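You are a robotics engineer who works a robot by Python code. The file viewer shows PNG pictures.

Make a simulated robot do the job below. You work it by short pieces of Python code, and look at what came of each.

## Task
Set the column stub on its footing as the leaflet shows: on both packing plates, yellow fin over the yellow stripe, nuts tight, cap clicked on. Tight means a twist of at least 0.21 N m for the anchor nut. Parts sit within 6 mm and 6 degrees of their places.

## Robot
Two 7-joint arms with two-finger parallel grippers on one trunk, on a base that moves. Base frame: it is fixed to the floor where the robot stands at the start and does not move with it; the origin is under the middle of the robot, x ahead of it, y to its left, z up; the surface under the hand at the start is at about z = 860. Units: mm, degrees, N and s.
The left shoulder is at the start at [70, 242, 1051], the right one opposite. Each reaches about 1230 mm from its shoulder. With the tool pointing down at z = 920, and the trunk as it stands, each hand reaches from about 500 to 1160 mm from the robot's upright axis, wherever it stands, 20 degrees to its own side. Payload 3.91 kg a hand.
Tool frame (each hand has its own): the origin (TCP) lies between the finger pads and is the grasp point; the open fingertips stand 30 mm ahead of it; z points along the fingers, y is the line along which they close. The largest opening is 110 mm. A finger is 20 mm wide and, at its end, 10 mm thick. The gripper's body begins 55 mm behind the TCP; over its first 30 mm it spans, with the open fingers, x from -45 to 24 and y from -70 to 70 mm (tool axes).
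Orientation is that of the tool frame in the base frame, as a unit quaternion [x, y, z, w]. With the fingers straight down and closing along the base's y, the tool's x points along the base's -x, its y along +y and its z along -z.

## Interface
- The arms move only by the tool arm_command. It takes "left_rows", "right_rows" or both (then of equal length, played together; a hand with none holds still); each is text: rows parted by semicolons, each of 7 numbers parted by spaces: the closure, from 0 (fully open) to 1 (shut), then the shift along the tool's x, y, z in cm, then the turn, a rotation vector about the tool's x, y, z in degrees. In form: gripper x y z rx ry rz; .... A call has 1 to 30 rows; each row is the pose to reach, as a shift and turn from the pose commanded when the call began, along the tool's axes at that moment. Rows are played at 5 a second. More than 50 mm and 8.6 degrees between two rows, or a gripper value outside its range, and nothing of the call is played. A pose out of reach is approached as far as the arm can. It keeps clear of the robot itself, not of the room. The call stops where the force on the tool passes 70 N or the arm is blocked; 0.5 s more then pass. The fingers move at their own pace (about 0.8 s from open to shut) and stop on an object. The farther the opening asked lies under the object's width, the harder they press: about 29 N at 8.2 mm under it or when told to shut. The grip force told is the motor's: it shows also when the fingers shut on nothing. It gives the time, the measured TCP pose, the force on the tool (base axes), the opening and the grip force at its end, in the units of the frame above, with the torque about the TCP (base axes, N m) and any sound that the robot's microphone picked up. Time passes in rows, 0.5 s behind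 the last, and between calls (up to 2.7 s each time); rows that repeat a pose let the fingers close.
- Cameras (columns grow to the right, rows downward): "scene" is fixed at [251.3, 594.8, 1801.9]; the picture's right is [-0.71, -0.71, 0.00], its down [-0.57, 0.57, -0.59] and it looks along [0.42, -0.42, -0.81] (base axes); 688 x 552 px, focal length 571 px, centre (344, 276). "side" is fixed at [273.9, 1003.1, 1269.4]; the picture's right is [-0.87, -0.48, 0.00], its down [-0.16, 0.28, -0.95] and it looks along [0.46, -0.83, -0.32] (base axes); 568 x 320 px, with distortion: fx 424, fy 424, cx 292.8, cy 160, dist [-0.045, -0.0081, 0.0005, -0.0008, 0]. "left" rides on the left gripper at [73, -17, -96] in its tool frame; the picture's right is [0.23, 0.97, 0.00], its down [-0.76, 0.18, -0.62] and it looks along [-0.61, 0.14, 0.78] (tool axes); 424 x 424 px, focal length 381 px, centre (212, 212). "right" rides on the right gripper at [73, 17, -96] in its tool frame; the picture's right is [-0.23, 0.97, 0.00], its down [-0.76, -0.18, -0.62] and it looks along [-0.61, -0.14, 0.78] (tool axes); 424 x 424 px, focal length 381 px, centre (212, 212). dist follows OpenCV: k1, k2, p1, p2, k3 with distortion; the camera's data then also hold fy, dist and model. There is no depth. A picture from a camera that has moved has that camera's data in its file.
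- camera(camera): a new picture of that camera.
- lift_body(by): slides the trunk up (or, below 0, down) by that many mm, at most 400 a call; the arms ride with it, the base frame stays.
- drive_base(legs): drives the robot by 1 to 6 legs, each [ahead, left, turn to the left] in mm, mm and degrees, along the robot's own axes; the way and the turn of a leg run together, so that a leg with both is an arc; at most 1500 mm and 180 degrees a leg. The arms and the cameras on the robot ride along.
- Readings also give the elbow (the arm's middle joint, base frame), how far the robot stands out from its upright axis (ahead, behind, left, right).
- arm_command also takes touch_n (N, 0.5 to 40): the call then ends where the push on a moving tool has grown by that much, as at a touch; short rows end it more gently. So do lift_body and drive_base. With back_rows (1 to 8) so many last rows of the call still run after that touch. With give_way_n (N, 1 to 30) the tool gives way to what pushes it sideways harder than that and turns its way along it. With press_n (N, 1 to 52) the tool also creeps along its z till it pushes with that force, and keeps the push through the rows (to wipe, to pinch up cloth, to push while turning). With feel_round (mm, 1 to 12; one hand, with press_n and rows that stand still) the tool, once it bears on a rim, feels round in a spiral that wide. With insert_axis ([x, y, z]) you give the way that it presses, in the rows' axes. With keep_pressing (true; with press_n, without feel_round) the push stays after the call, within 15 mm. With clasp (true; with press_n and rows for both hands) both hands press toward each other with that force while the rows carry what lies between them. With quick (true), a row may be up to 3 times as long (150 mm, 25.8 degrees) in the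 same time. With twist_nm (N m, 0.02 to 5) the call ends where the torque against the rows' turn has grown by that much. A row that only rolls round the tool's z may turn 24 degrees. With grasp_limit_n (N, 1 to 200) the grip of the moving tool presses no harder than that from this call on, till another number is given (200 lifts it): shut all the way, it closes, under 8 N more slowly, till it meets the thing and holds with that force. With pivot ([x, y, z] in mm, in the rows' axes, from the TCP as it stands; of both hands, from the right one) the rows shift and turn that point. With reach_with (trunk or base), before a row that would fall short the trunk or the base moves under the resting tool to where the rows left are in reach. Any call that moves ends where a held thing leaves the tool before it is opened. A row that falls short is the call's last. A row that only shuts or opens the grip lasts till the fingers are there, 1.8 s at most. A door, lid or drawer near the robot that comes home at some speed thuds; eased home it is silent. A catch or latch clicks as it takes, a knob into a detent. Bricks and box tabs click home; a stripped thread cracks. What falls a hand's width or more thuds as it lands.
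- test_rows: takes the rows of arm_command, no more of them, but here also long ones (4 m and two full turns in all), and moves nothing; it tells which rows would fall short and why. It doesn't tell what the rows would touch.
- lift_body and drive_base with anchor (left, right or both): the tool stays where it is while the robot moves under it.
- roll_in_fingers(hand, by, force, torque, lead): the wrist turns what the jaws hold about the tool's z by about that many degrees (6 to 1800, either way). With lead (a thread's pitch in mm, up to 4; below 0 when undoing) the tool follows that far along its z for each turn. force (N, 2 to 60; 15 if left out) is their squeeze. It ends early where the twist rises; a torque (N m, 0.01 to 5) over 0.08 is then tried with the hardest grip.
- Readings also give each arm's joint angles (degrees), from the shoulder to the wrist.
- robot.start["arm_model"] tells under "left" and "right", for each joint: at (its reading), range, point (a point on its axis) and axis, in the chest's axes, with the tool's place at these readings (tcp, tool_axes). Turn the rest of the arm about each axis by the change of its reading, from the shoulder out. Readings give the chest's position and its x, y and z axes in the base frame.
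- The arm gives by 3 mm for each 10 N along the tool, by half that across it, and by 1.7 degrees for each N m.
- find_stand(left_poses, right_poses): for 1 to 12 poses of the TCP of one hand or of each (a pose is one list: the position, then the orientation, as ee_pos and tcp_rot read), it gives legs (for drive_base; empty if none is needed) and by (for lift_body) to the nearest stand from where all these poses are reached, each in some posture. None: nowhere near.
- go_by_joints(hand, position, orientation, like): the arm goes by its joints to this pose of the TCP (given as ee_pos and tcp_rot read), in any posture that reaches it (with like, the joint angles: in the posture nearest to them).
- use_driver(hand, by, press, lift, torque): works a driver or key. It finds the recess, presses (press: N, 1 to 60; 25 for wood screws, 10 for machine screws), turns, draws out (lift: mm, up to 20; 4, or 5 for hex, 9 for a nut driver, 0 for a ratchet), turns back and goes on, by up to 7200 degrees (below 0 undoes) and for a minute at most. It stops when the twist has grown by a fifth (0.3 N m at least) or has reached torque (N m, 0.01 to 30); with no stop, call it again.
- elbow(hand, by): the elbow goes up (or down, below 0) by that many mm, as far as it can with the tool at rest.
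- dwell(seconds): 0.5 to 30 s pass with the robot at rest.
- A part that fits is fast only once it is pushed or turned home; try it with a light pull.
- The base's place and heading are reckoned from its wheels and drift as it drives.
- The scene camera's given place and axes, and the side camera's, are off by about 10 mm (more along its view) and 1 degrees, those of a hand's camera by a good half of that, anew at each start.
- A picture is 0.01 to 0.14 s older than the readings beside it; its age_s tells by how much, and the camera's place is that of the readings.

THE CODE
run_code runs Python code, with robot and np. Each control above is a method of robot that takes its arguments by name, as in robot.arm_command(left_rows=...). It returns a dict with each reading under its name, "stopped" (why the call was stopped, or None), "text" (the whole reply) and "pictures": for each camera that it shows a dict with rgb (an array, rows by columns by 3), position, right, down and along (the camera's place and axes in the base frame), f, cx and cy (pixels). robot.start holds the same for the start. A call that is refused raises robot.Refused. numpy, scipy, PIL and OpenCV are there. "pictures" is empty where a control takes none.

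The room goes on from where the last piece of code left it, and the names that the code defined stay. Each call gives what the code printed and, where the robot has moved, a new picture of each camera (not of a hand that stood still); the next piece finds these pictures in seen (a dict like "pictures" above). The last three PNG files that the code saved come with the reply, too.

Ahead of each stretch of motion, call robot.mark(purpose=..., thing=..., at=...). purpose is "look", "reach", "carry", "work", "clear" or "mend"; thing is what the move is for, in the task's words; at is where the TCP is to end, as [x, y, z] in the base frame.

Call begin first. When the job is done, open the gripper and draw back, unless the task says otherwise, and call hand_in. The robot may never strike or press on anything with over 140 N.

Request:
begin()

```text
The code runs in /workdir/runs/start0.
time_s: 0.0
left_ee_pos: [514.0, 609.7, 1179.7]
left_tcp_rot: [0.0, 1.0, 0.0, -0.001]
left_force: [0.0, 0.3, -0.2]
left_wrist_torque: [0.01, 0.0, 0.02]
left_gripper_width: 110.1
left_finger_force: 0.0
left_joint angles: [19.3, 112.5, 1.3, 111.0, 117.9, -101.2, 20.2]
left_elbow: [34.7, 739.3, 1259.6]
right_ee_pos: [738.2, -30.6, 1204.3]
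right_tcp_rot: [0.001, 1.0, -0.001, 0.0]
right_force: [-0.6, -0.2, -0.5]
right_wrist_torque: [0.04, -0.04, 0.02]
right_gripper_width: 109.9
right_finger_force: 0.0
right_joint angles: [103.2, 26.0, -69.2, 92.5, -76.0, 115.2, -108.3]
right_elbow: [554.0, -449.5, 1177.1]
trunk travel left (down, up): [-496.0, 444.0]
robot x, y, heading: [-0.7, 1.0, -0.1]
stands out: [797.0, 270.0, 839.0, 537.0]
chest position: [7.2, 3.3, 1049.9]
chest axes: [[1.0, 0.0, -0.0075], [0.0, 1.0, -0.0034], [0.0075, 0.0034, 1.0]]
at 0 s; pictures: scene, right, left, side
```

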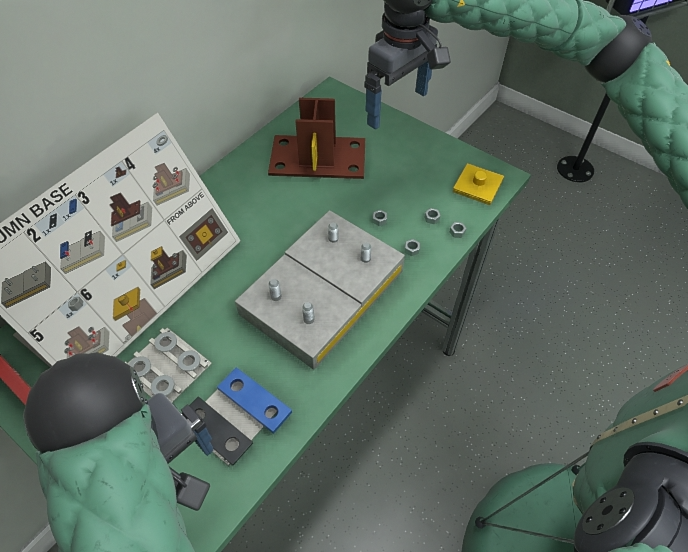

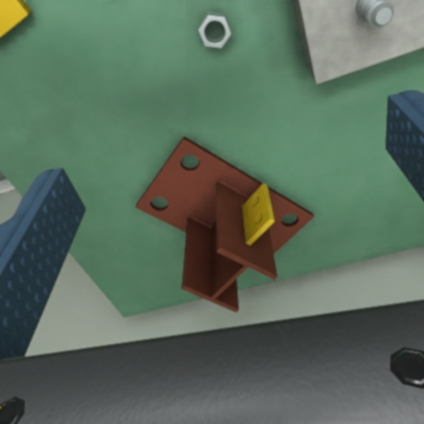

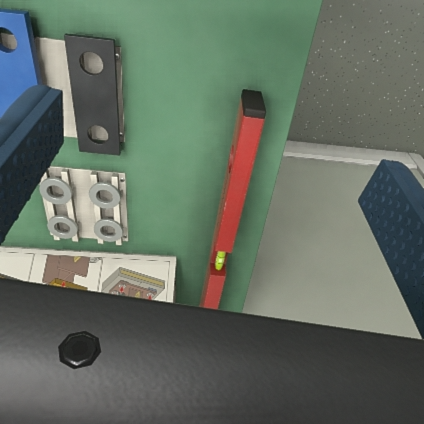

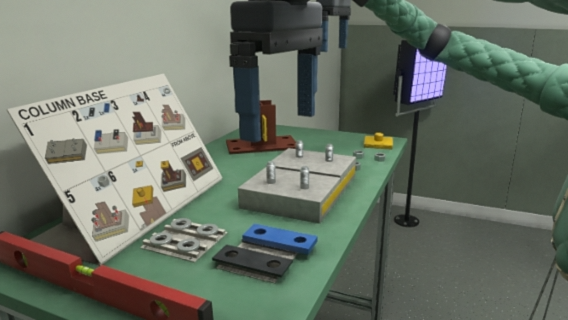

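```python
from PIL import Image
import cv2
print(robot.start.keys())
P=robot.start['pictures']
for k,v in P.items():
    print(k,{a:(b if a!='rgb' else b.shape) for a,b in v.items()})
def crop(img,box,s,name):
    im=Image.fromarray(img).crop(box); im=im.resize((int(im.width*s),int(im.height*s)),Image.BICUBIC); im.save(name)
crop(P['scene']['rgb'],(0,100,260,380),4,'a.png')
crop(P['side']['rgb'],(0,60,240,270),5,'b.png')
print(robot.start['arm_model'])
```

```text
dict_keys(['stopped', 'text', 'time_s', 'left_ee_pos', 'left_tcp_rot', 'left_force', 'left_wrist_torque', 'left_gripper_width', 'left_finger_force', 'left_joint angles', 'left_elbow', 'right_ee_pos', 'right_tcp_rot', 'right_force', 'right_wrist_torque', 'right_gripper_width', 'right_finger_force', 'right_joint angles', 'right_elbow', 'trunk travel left (down, up)', 'robot x, y, heading', 'stands out', 'chest position', 'chest axes', 'pictures', 'arm_model'])
scene {'position': array([ 251.3,  594.8, 1801.9]), 'right': array([-0.7054, -0.7088,  0.    ]), 'down': array([-0.5706,  0.5678, -0.5932]), 'along': array([ 0.4205, -0.4184, -0.805 ]), 'f': 570.9, 'cx': 344.0, 'cy': 276.0, 'age_s': 0.134, 'rgb': (552, 688, 3)}
right {'position': array([ 667. ,  -13. , 1300.3]), 'right': array([ 0.2275,  0.9737, -0.0022]), 'down': array([ 0.762 , -0.1767,  0.623 ]), 'along': array([ 0.6062, -0.1434, -0.7823]), 'f': 381.1, 'cx': 212.0, 'cy': 212.0, 'age_s': 0.126, 'rgb': (424, 424, 3)}
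left {'position': array([ 440.9,  591.5, 1275. ]), 'right': array([-2.268e-01,  9.740e-01, -2.000e-04]), 'down': array([0.7624, 0.1777, 0.6222]), 'along': array([ 0.606 ,  0.141 , -0.7829]), 'f': 381.1, 'cx': 212.0, 'cy': 212.0, 'age_s': 0.111, 'rgb': (424, 424, 3)}
side {'position': array([ 273.9, 1003.1, 1269.4]), 'right': array([-0.8749, -0.4842,  0.    ]), 'down': array([-0.1564,  0.2826, -0.9464]), 'along': array([ 0.4583, -0.828 , -0.323 ]), 'f': 424.0, 'cx': 292.8, 'cy': 160.0, 'fy': 424.0, 'dist': array([-0.045 , -0.0081,  0.0005, -0.0008,  0.    ]), 'model': 'radial', 'age_s': 0.118, 'rgb': (320, 568, 3)}
{'left': {'at': [19.35, 112.47, 1.34, 110.98, 117.89, -101.2, 20.17], 'range': [[-66.0, 170.0], [-23.0, 147.0], [-147.0, 147.0], [2.0, 144.0], [-164.0, 164.0], [-115.0, 115.0], [-172.0, 172.0]], 'point': [[62.1, 152.3, 1.7], [62.1, 239.0, 2.0], [41.2, 388.7, 60.9], [26.9, 737.7, 211.5], [181.4, 715.2, 261.6], [493.0, 599.9, 331.1], [493.8, 600.2, 276.1]], 'axis': [[0.0, -1.0, -0.0034], [0.941, -0.0011, 0.3383], [0.1293, -0.9229, -0.3627], [0.3346, 0.3849, -0.8602], [-0.9179, 0.3398, -0.205], [-0.3451, -0.9385, -0.0105], [-0.0139, -0.006, 0.9999]], 'slides': [False, False, False, False, False, False, False], 'tcp': [495.6, 601.0, 141.2], 'tool_axes': [[-0.9999, 0.0005, -0.0139], [0.0004, 1.0, 0.006], [0.0139, 0.006, -0.9999]]}, 'right': {'at': [103.19, 26.02, -69.22, 92.45, -76.02, 115.22, -108.26], 'range': [[-66.0, 170.0], [-23.0, 147.0], [-147.0, 147.0], [2.0, 144.0], [-164.0, 164.0], [-115.0, 115.0], [-172.0, 172.0]], 'point': [[62.1, -159.4, 0.7], [62.1, -246.0, 0.4], [203.8, -317.3, 34.5], [546.2, -452.5, 130.5], [623.4, -330.6, 208.4], [717.6, -39.8, 356.0], [718.4, -39.5, 301.0]], 'axis': [[0.0, -1.0, -0.0034], [0.2354, 0.0033, -0.9719], [0.8734, -0.4394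, 0.2101], [-0.3713, -0.3217, 0.871], [0.2775, 0.8567, 0.4347], [-0.9495, 0.3134, -0.0117], [0.0141, 0.0055, -0.9999]], 'slides': [False, False, False, False, False, False, False], 'tcp': [720.3, -38.7, 166.0], 'tool_axes': [[-0.9999, 0.0001, -0.0141], [0.0, 1.0, 0.0055], [0.0141, 0.0055, -0.9999]]}}
at 0 s; pictures: a.png, b.png
```

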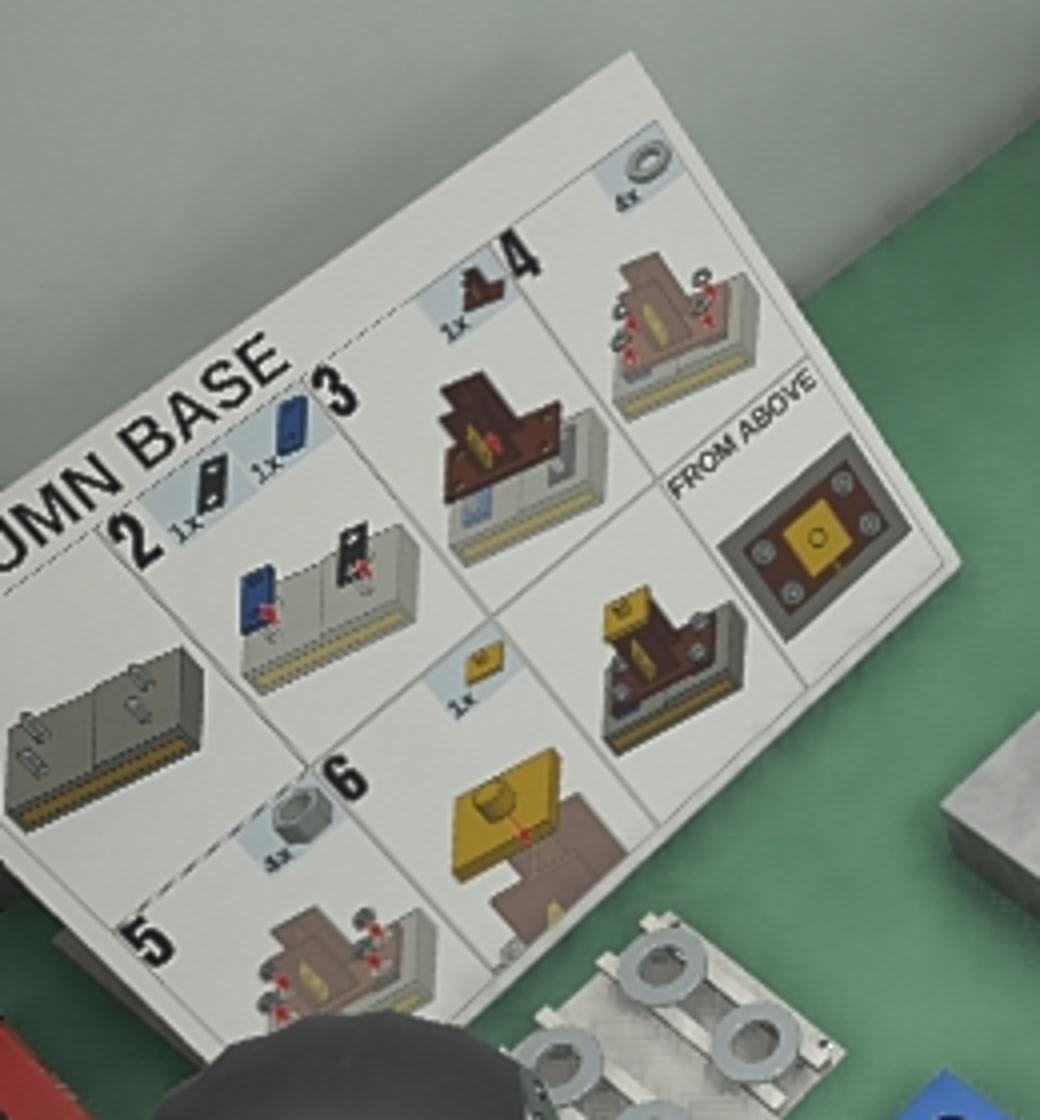

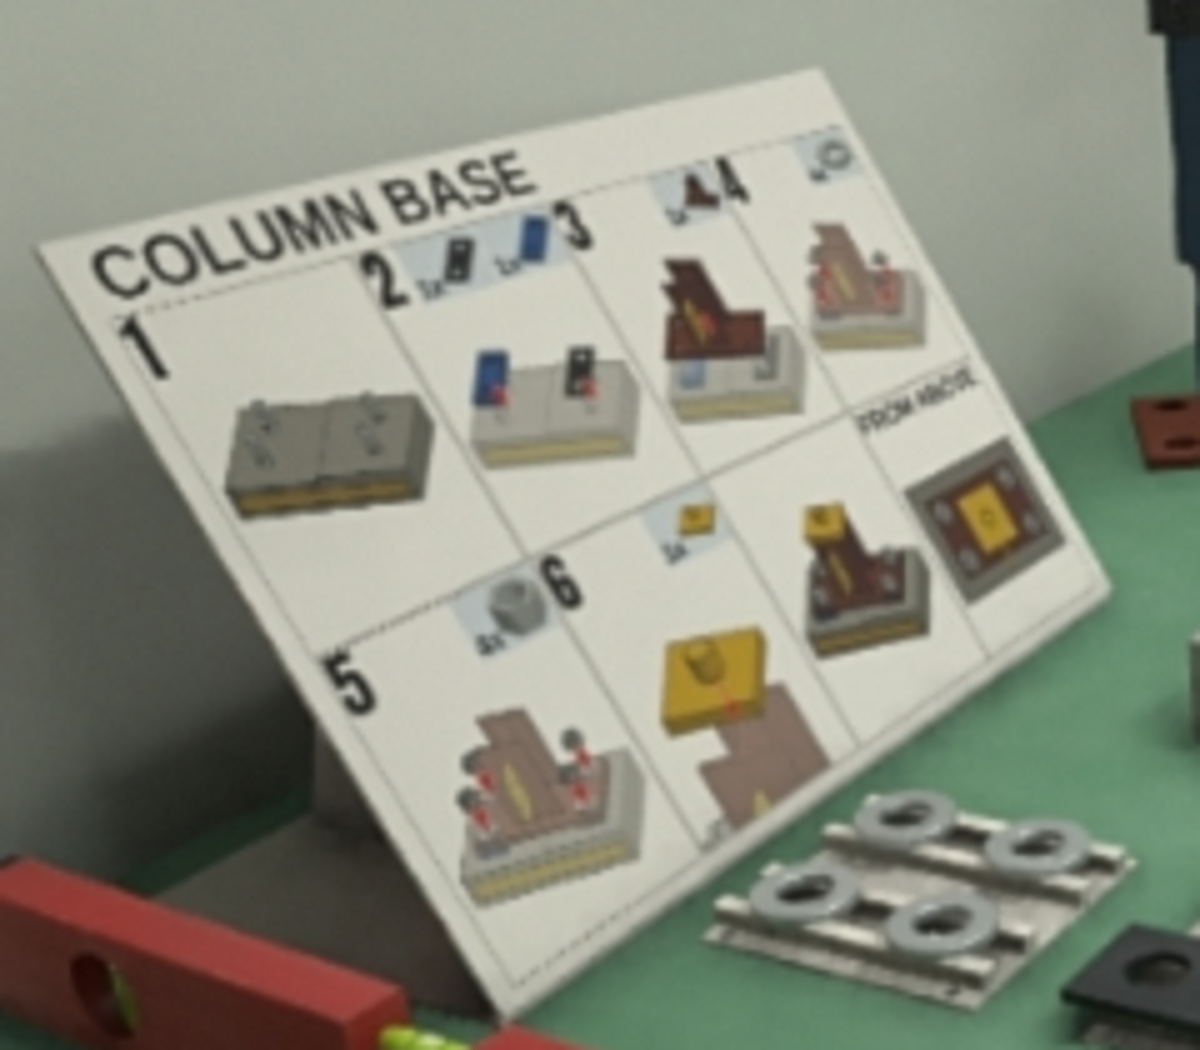

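```python
def grab(cam,n=6):
    acc=None
    for i in range(n):
        r=robot.camera(camera=cam); p=r['pictures'][cam]
        acc=p['rgb'].astype(float) if acc is None else acc+p['rgb']
    q=dict(p); q['rgb']=np.clip(acc/n,0,255).astype(np.uint8); q['t']=r.get('time_s')
    return q
S0={c:grab(c) for c in ['scene','side','left','right']}
print([S0[c]['t'] for c in S0])
crop(S0['scene']['rgb'],(220,190,420,380),6,'a.png')
crop(S0['scene']['rgb'],(110,310,310,480),6,'b.png')
crop(S0['side']['rgb'],(130,90,410,290),5,'c.png')
```

```text
[None, None, None, None]
at 0 s; pictures: a.png, b.png, c.png
```

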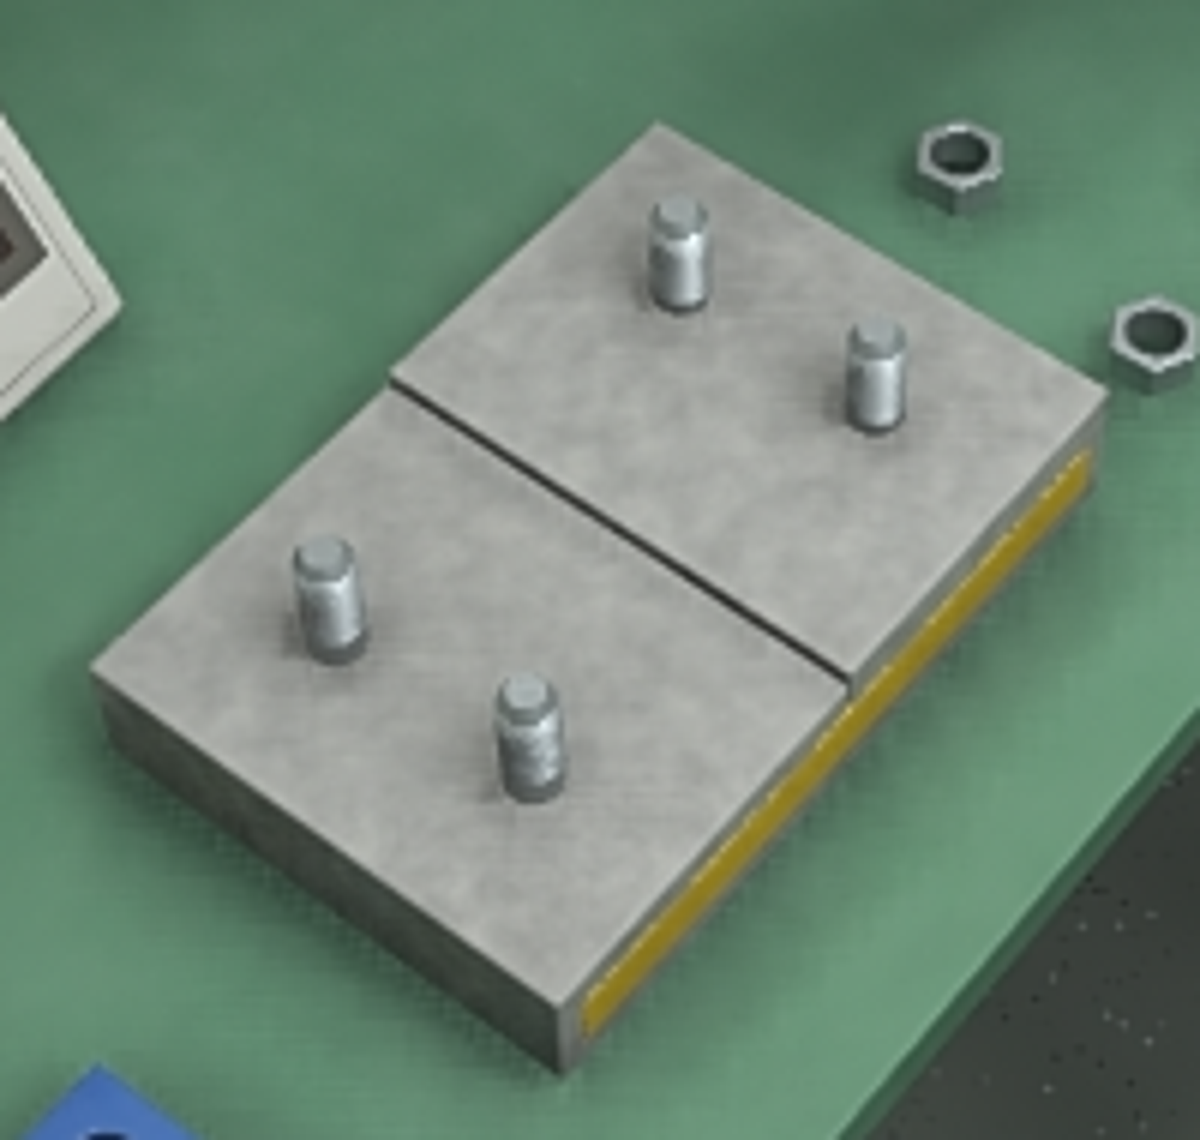

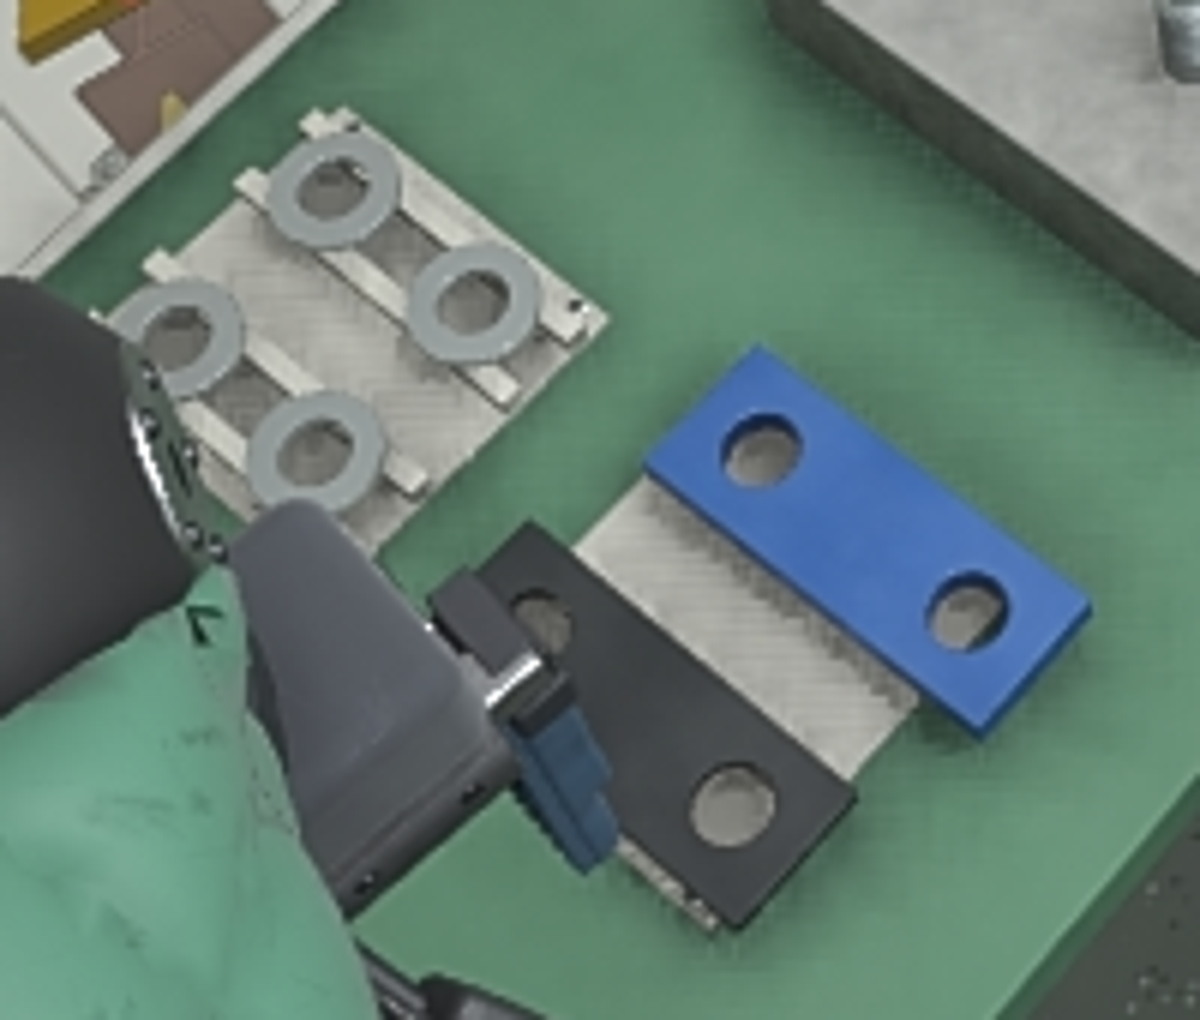

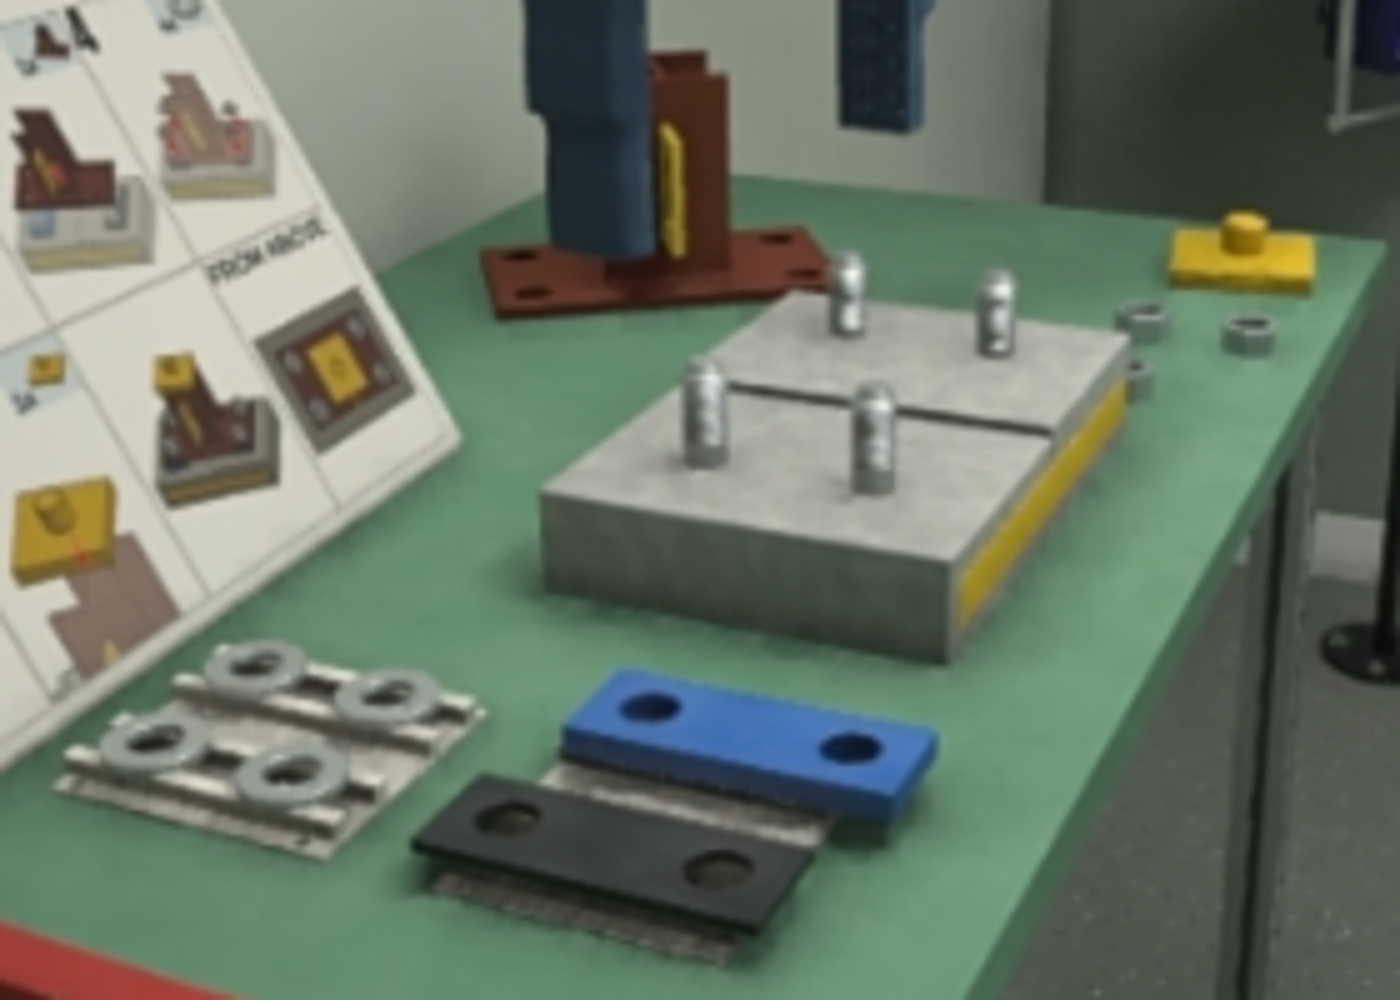

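```python
crop(S0['scene']['rgb'],(255,80,515,265),5,'a.png')
crop(S0['left']['rgb'],(0,0,200,270),5,'b.png')
crop(S0['right']['rgb'],(0,0,424,330),3.5,'c.png')
```

```text
at 0 s; pictures: a.png, b.png, c.png
```

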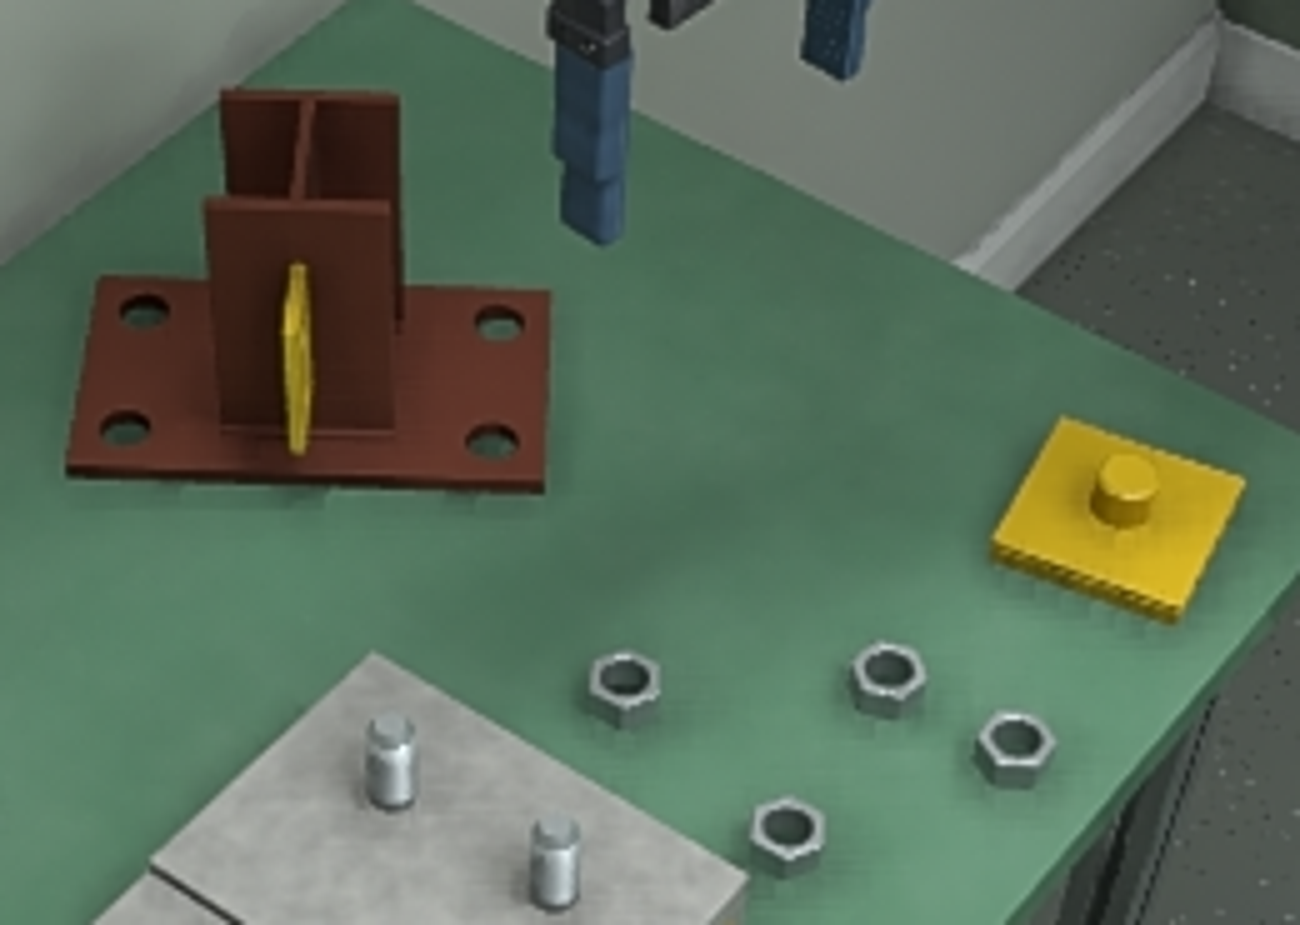

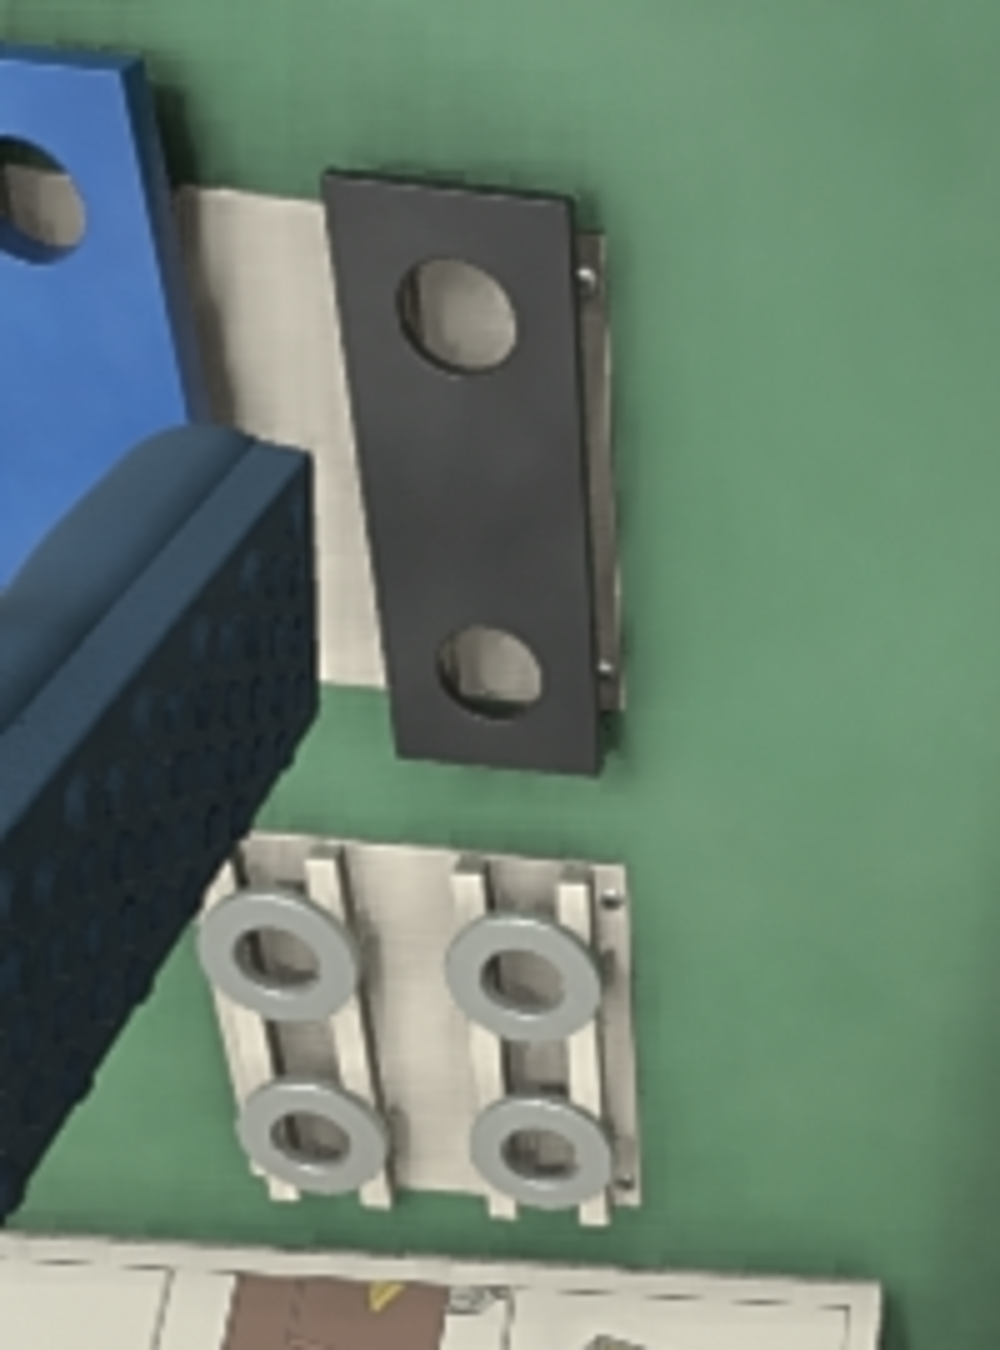

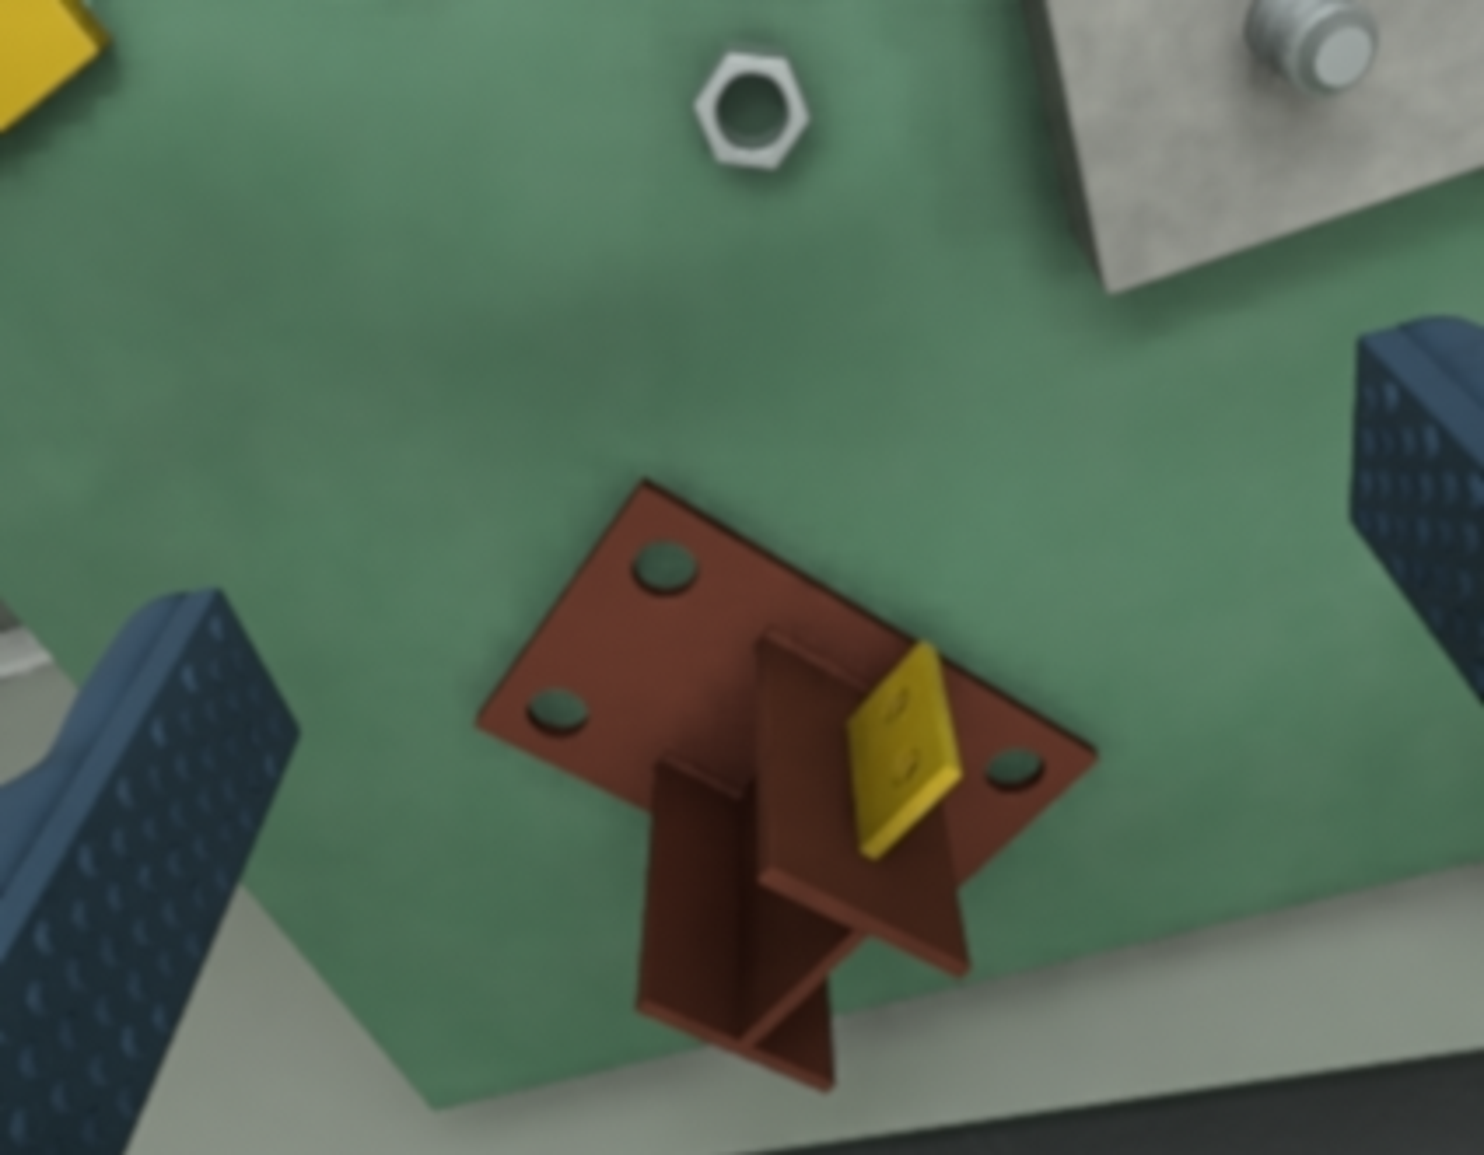

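```python
from scipy.spatial.transform import Rotation as Rot
from scipy.optimize import least_squares
np.set_printoptions(precision=1,suppress=True,linewidth=160)
st=robot.start
def camR(p): return np.array([p['right'],p['down'],p['along']]).T
def ortho(R):
    u,s,vt=np.linalg.svd(R); return u@vt
CORR={c:np.zeros(6) for c in ['scene','side','left','right']}
def campose(p,cam,corr=None):
    c=(corr or CORR)[cam]; R=ortho(camR(p))
    return np.array(p['position'])+R@c[:3], R@Rot.from_rotvec(np.radians(c[3:])).as_matrix()
def proj(p,cam,X,corr=None):
    C,R=campose(p,cam,corr); q=(np.atleast_2d(X)-C)@R; x=q[:,0]/q[:,2]; y=q[:,1]/q[:,2]
    if 'dist' in p:
        k1,k2,p1,p2,k3=p['dist']; r2=x*x+y*y; d=1+k1*r2+k2*r2*r2
        x,y=x*d+2*p1*x*y+p2*(r2+2*x*x), y*d+p1*(r2+2*y*y)+2*p2*x*y
    return np.squeeze(np.c_[p['f']*x+p['cx'],p['f']*y+p['cy']])
def ray(p,cam,uv):
    C,R=campose(p,cam); x=(uv[0]-p['cx'])/p['f']; y=(uv[1]-p['cy'])/p['f']
    if 'dist' in p:
        x,y=cv2.undistortPoints(np.array([[[x,y]]]),np.eye(3),np.array(p['dist']))[0,0]
    d=R@np.array([x,y,1]); return C,d/np.linalg.norm(d)
def onz(p,cam,uv,z):
    C,d=ray(p,cam,uv); return C+d*(z-C[2])/d[2]
OBS=[]
def add(p,cam,o,s,d,sig=0.4):
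    for k,v in d.items(): OBS.append((k,p,cam,np.array(o)+np.array(v)/s,sig))
add(S0['scene'],'scene',(220,190),6,dict(fFL=(90,668),fNL=(561,1005),fNR=(1108,393),fFR=(659,122),fstepN=(850,677),fbNL=(563,1078),sFL=(322,553),sNL=(526,692),sFR=(679,212),sNR=(877,331)))
add(S0['side'],'side',(130,90),5,dict(fFL=(541,492),fNL=(953,562),fNR=(1130,336),fFR=(793,292),fbNL=(948,663),fstepN=(1053,428),sFL=(704,361),sNL=(874,385),sFR=(847,254),sNR=(998,271),
 bFR=(619,670),bNR=(937,730),bNL=(893,797),bFL=(562,728),bhF=(650,707),bhN=(851,747),kFR=(478,773),kNR=(815,846),kNL=(757,921),kFL=(411,841),khF=(508,818),khN=(720,869),
 wFR=(256,665),wNR=(390,695),wFL=(155,741),wNL=(291,772),cBL=(481,252),cFL=(496,309),cBR=(805,227),knob=(1245,218),cap1=(1177,229),cap2=(1314,235),tFR=(727,75),tBR=(706,51),N4=(1250,322),N3=(1142,310)),0.5)
add(S0['scene'],'scene',(110,310),6,dict(bFR=(759,343),bNR=(1092,603),bNL=(981,729),bFL=(644,463),bhF=(762,450),bhN=(967,611),kFR=(530,519),kNR=(857,791),kNL=(738,924),khN=(733,803),wFR=(333,189),wNR=(473,302),wFL=(178,338),wNL=(316,452)))
add(S0['left'],'left',(0,0),5,dict(kNR=(324,177),kNL=(568,203),kFL=(598,775),kFR=(397,755),khN=(457,316),khF=(490,672),bNL=(121,69),wNR=(279,955),wNL=(523,976),wFR=(312,1137),wFL=(540,1152)))
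add(S0['scene'],'scene',(255,80),5,dict(cBL=(100,276),cBR=(551,291),cFR=(544,481),cFL=(67,465),chBL=(144,311),chBR=(499,323),chFL=(125,427),chFR=(492,440),tFL=(205,205),tFR=(390,209),tBL=(221,90),tBR=(399,95),cap1=(1063,416),cap2=(1245,481),cap3=(1178,606),cap4=(992,540),knob=(1127,473),N1=(625,677),N2=(787,827),N3=(888,669),N4=(1015,740)))
add(S0['right'],'right',(0,0),3.5,dict(cFR=(644,485),cFL=(1098,757),cBR=(476,722),chFR=(665,567),chBR=(557,711),chFL=(1014,768),tFR=(764,871),tFL=(969,968),tBR=(637,1008),tBL=(832,1092),N1=(752,110),fFR=(1111,294),sFR=(1342,54),cap4=(99,47)))
PT={}
ZP={'fbNL':(860,2)}
FIX=[]  # (X, p, cam, uv, sig) known world points
def BA(show=True):
    global CORR,PT
    from collections import Counter
    cnt=Counter(o[0] for o in OBS); names=[k for k in cnt if cnt[k]>1]
    cams=list(CORR)
    x0=np.concatenate([CORR[c] for c in cams]+[PT.get(k,onz(*[(o[1],o[2],o[3]) for o in OBS if o[0]==k][0],880)) for k in names])
    grp={}
    for o in OBS:
        if o[0] in names: grp.setdefault(id(o[1]),[]).append(o)
    def f(x):
        corr={c:x[6*i:6*i+6] for i,c in enumerate(cams)}; X=x[24:].reshape(-1,3); r=[]
        for g in grp.values():
            uv=np.atleast_2d(proj(g[0][1],g[0][2],X[[names.index(o[0]) for o in g]],corr))
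            r.append(((uv-np.array([o[3] for o in g]))/np.array([o[4] for o in g])[:,None]).ravel())
        for Xk,p,cam,uv,sig in FIX: r.append((proj(p,cam,Xk,corr)-uv)/sig)
        for c in cams:
            r.append(corr[c]/(np.array([7,7,12,.7,.7,.7]) if c in('scene','side') else np.array([3.5,3.5,5,.4,.4,.4])))
        for k,(z,s) in ZP.items(): r.append([(X[names.index(k),2]-z)/s])
        return np.concatenate(r)
    s=least_squares(f,x0,loss='soft_l1')
    CORR={c:s.x[6*i:6*i+6] for i,c in enumerate(cams)}; PT=dict(zip(names,s.x[24:].reshape(-1,3)))
    if show:
        for c in cams: print(c,np.round(CORR[c],2).tolist())
        for k in names: print(k,PT[k],[round(float(np.linalg.norm(proj(o[1],o[2],PT[k])-o[3])),1) for o in OBS if o[0]==k])
BA()
crop(S0['left']['rgb'],(0,0,424,424),3,'a.png')
crop(S0['side']['rgb'],(215,0,365,160),7,'b.png')
crop(S0['scene']['rgb'],(350,30,460,140),9,'c.png')
```

```text
scene [4.04, 3.44, -7.59, -1.13, 0.25, -0.21]
side [0.04, 3.13, -11.85, -0.41, -0.54, -0.28]
left [-0.31, 0.92, 3.43, -0.47, -0.07, -0.08]
right [-0.86, -0.95, 4.87, 0.19, -0.33, 0.02]
fFL [792.1 330.9 906.7] [0.1, 0.2]
fNL [604.  306.4 906.6] [0.0, 0.0]
fNR [637.2  30.3 915.7] [0.0, 0.1]
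fFR [825.   54.2 917.1] [0.4, 0.3, 0.2]
fstepN [620.2 168.9 915. ] [0.0, 0.1]
fbNL [604.  308.  861.1] [0.1, 0.2]
sFL [744.9 270.4 957. ] [0.0, 0.0]
sNL [665.4 260.3 957. ] [0.0, 0.1]
sFR [764.2 101.5 959. ] [0.1, 0.5, 0.1]
sNR [685.1  91.9 959.9] [0.0, 0.0]
bFR [697.5 408.6 879.9] [0.2, 0.1]
bNR [566.7 393.  882.2] [0.4, 0.2]
bNL [561.5 438.4 879.9] [0.2, 0.2, 0.2]
bFL [690.7 456.3 879.6] [0.0, 0.0]
bhF [669.  429.8 881.6] [0.1, 0.1]
bhN [589.2 419.5 882.3] [0.1, 0.1]
kFR [703.3 489.2 873.6] [0.5, 0.3, 0.2]
kNR [573.6 473.8 875.8] [0.2, 0.0, 0.1]
kNL [567.9 520.3 875.2] [0.1, 0.3, 0.2]
kFL [697.9 536.  873. ] [0.6, 0.2]
khF [675.3 509.9 874.7] [0.1, 0.0]
khN [595.2 499.8 874.5] [0.2, 0.2, 0.1]
wFR [833.2 467.5 873.4] [0.1, 0.1, 0.1]
wNR [771.  459.9 873.2] [0.3, 0.3, 0.2]
wFL [824.9 529.6 872.2] [0.1, 0.2, 0.2]
wNL [764.4 521.5 872.1] [0.3, 0.2, 0.2]
cBL [1125.7  -51.   867.5] [0.1, 0.0]
cFL [1037.6   45.4  869.1] [0.3, 0.2, 0.0]
cBR [ 960.6 -196.2  872.1] [0.0, 0.1, 0.1]
knob [ 675.7 -268.2  901.3] [0.3, 0.1]
cap1 [ 730.7 -299.1  877.9] [0.1, 0.1]
cap2 [ 644.7 -321.9  880.9] [0.3, 0.1]
tFR [ 946.3  -75.3 1000.6] [0.1, 0.1, 0.0]
tBR [ 997.2 -130.4 1001.7] [0.2, 0.1, 0.1]
N4 [ 622.7 -127.7  879.8] [0.1, 0.0]
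N3 [ 686.8 -121.   878.5] [0.1, 0.0]
cFR [ 874.6 -101.6  871.9] [0.2, 0.1]
chBR [ 963.5 -163.2  870.8] [0.0, 0.0]
chFL [1035.1   11.2  870.2] [0.4, 0.2]
chFR [ 908.4 -103.1  872.5] [0.2, 0.1]
tFL [1002.6  -20.  1001.6] [0.1, 0.0]
tBL [1053.  -75. 1004.] [0.2, 0.1]
cap4 [ 704.1 -213.1  877.9] [0.2, 0.1]
N1 [762.7 -36.4 879.2] [0.1, 0.1]
at 0 s; pictures: a.png, b.png, c.png
```

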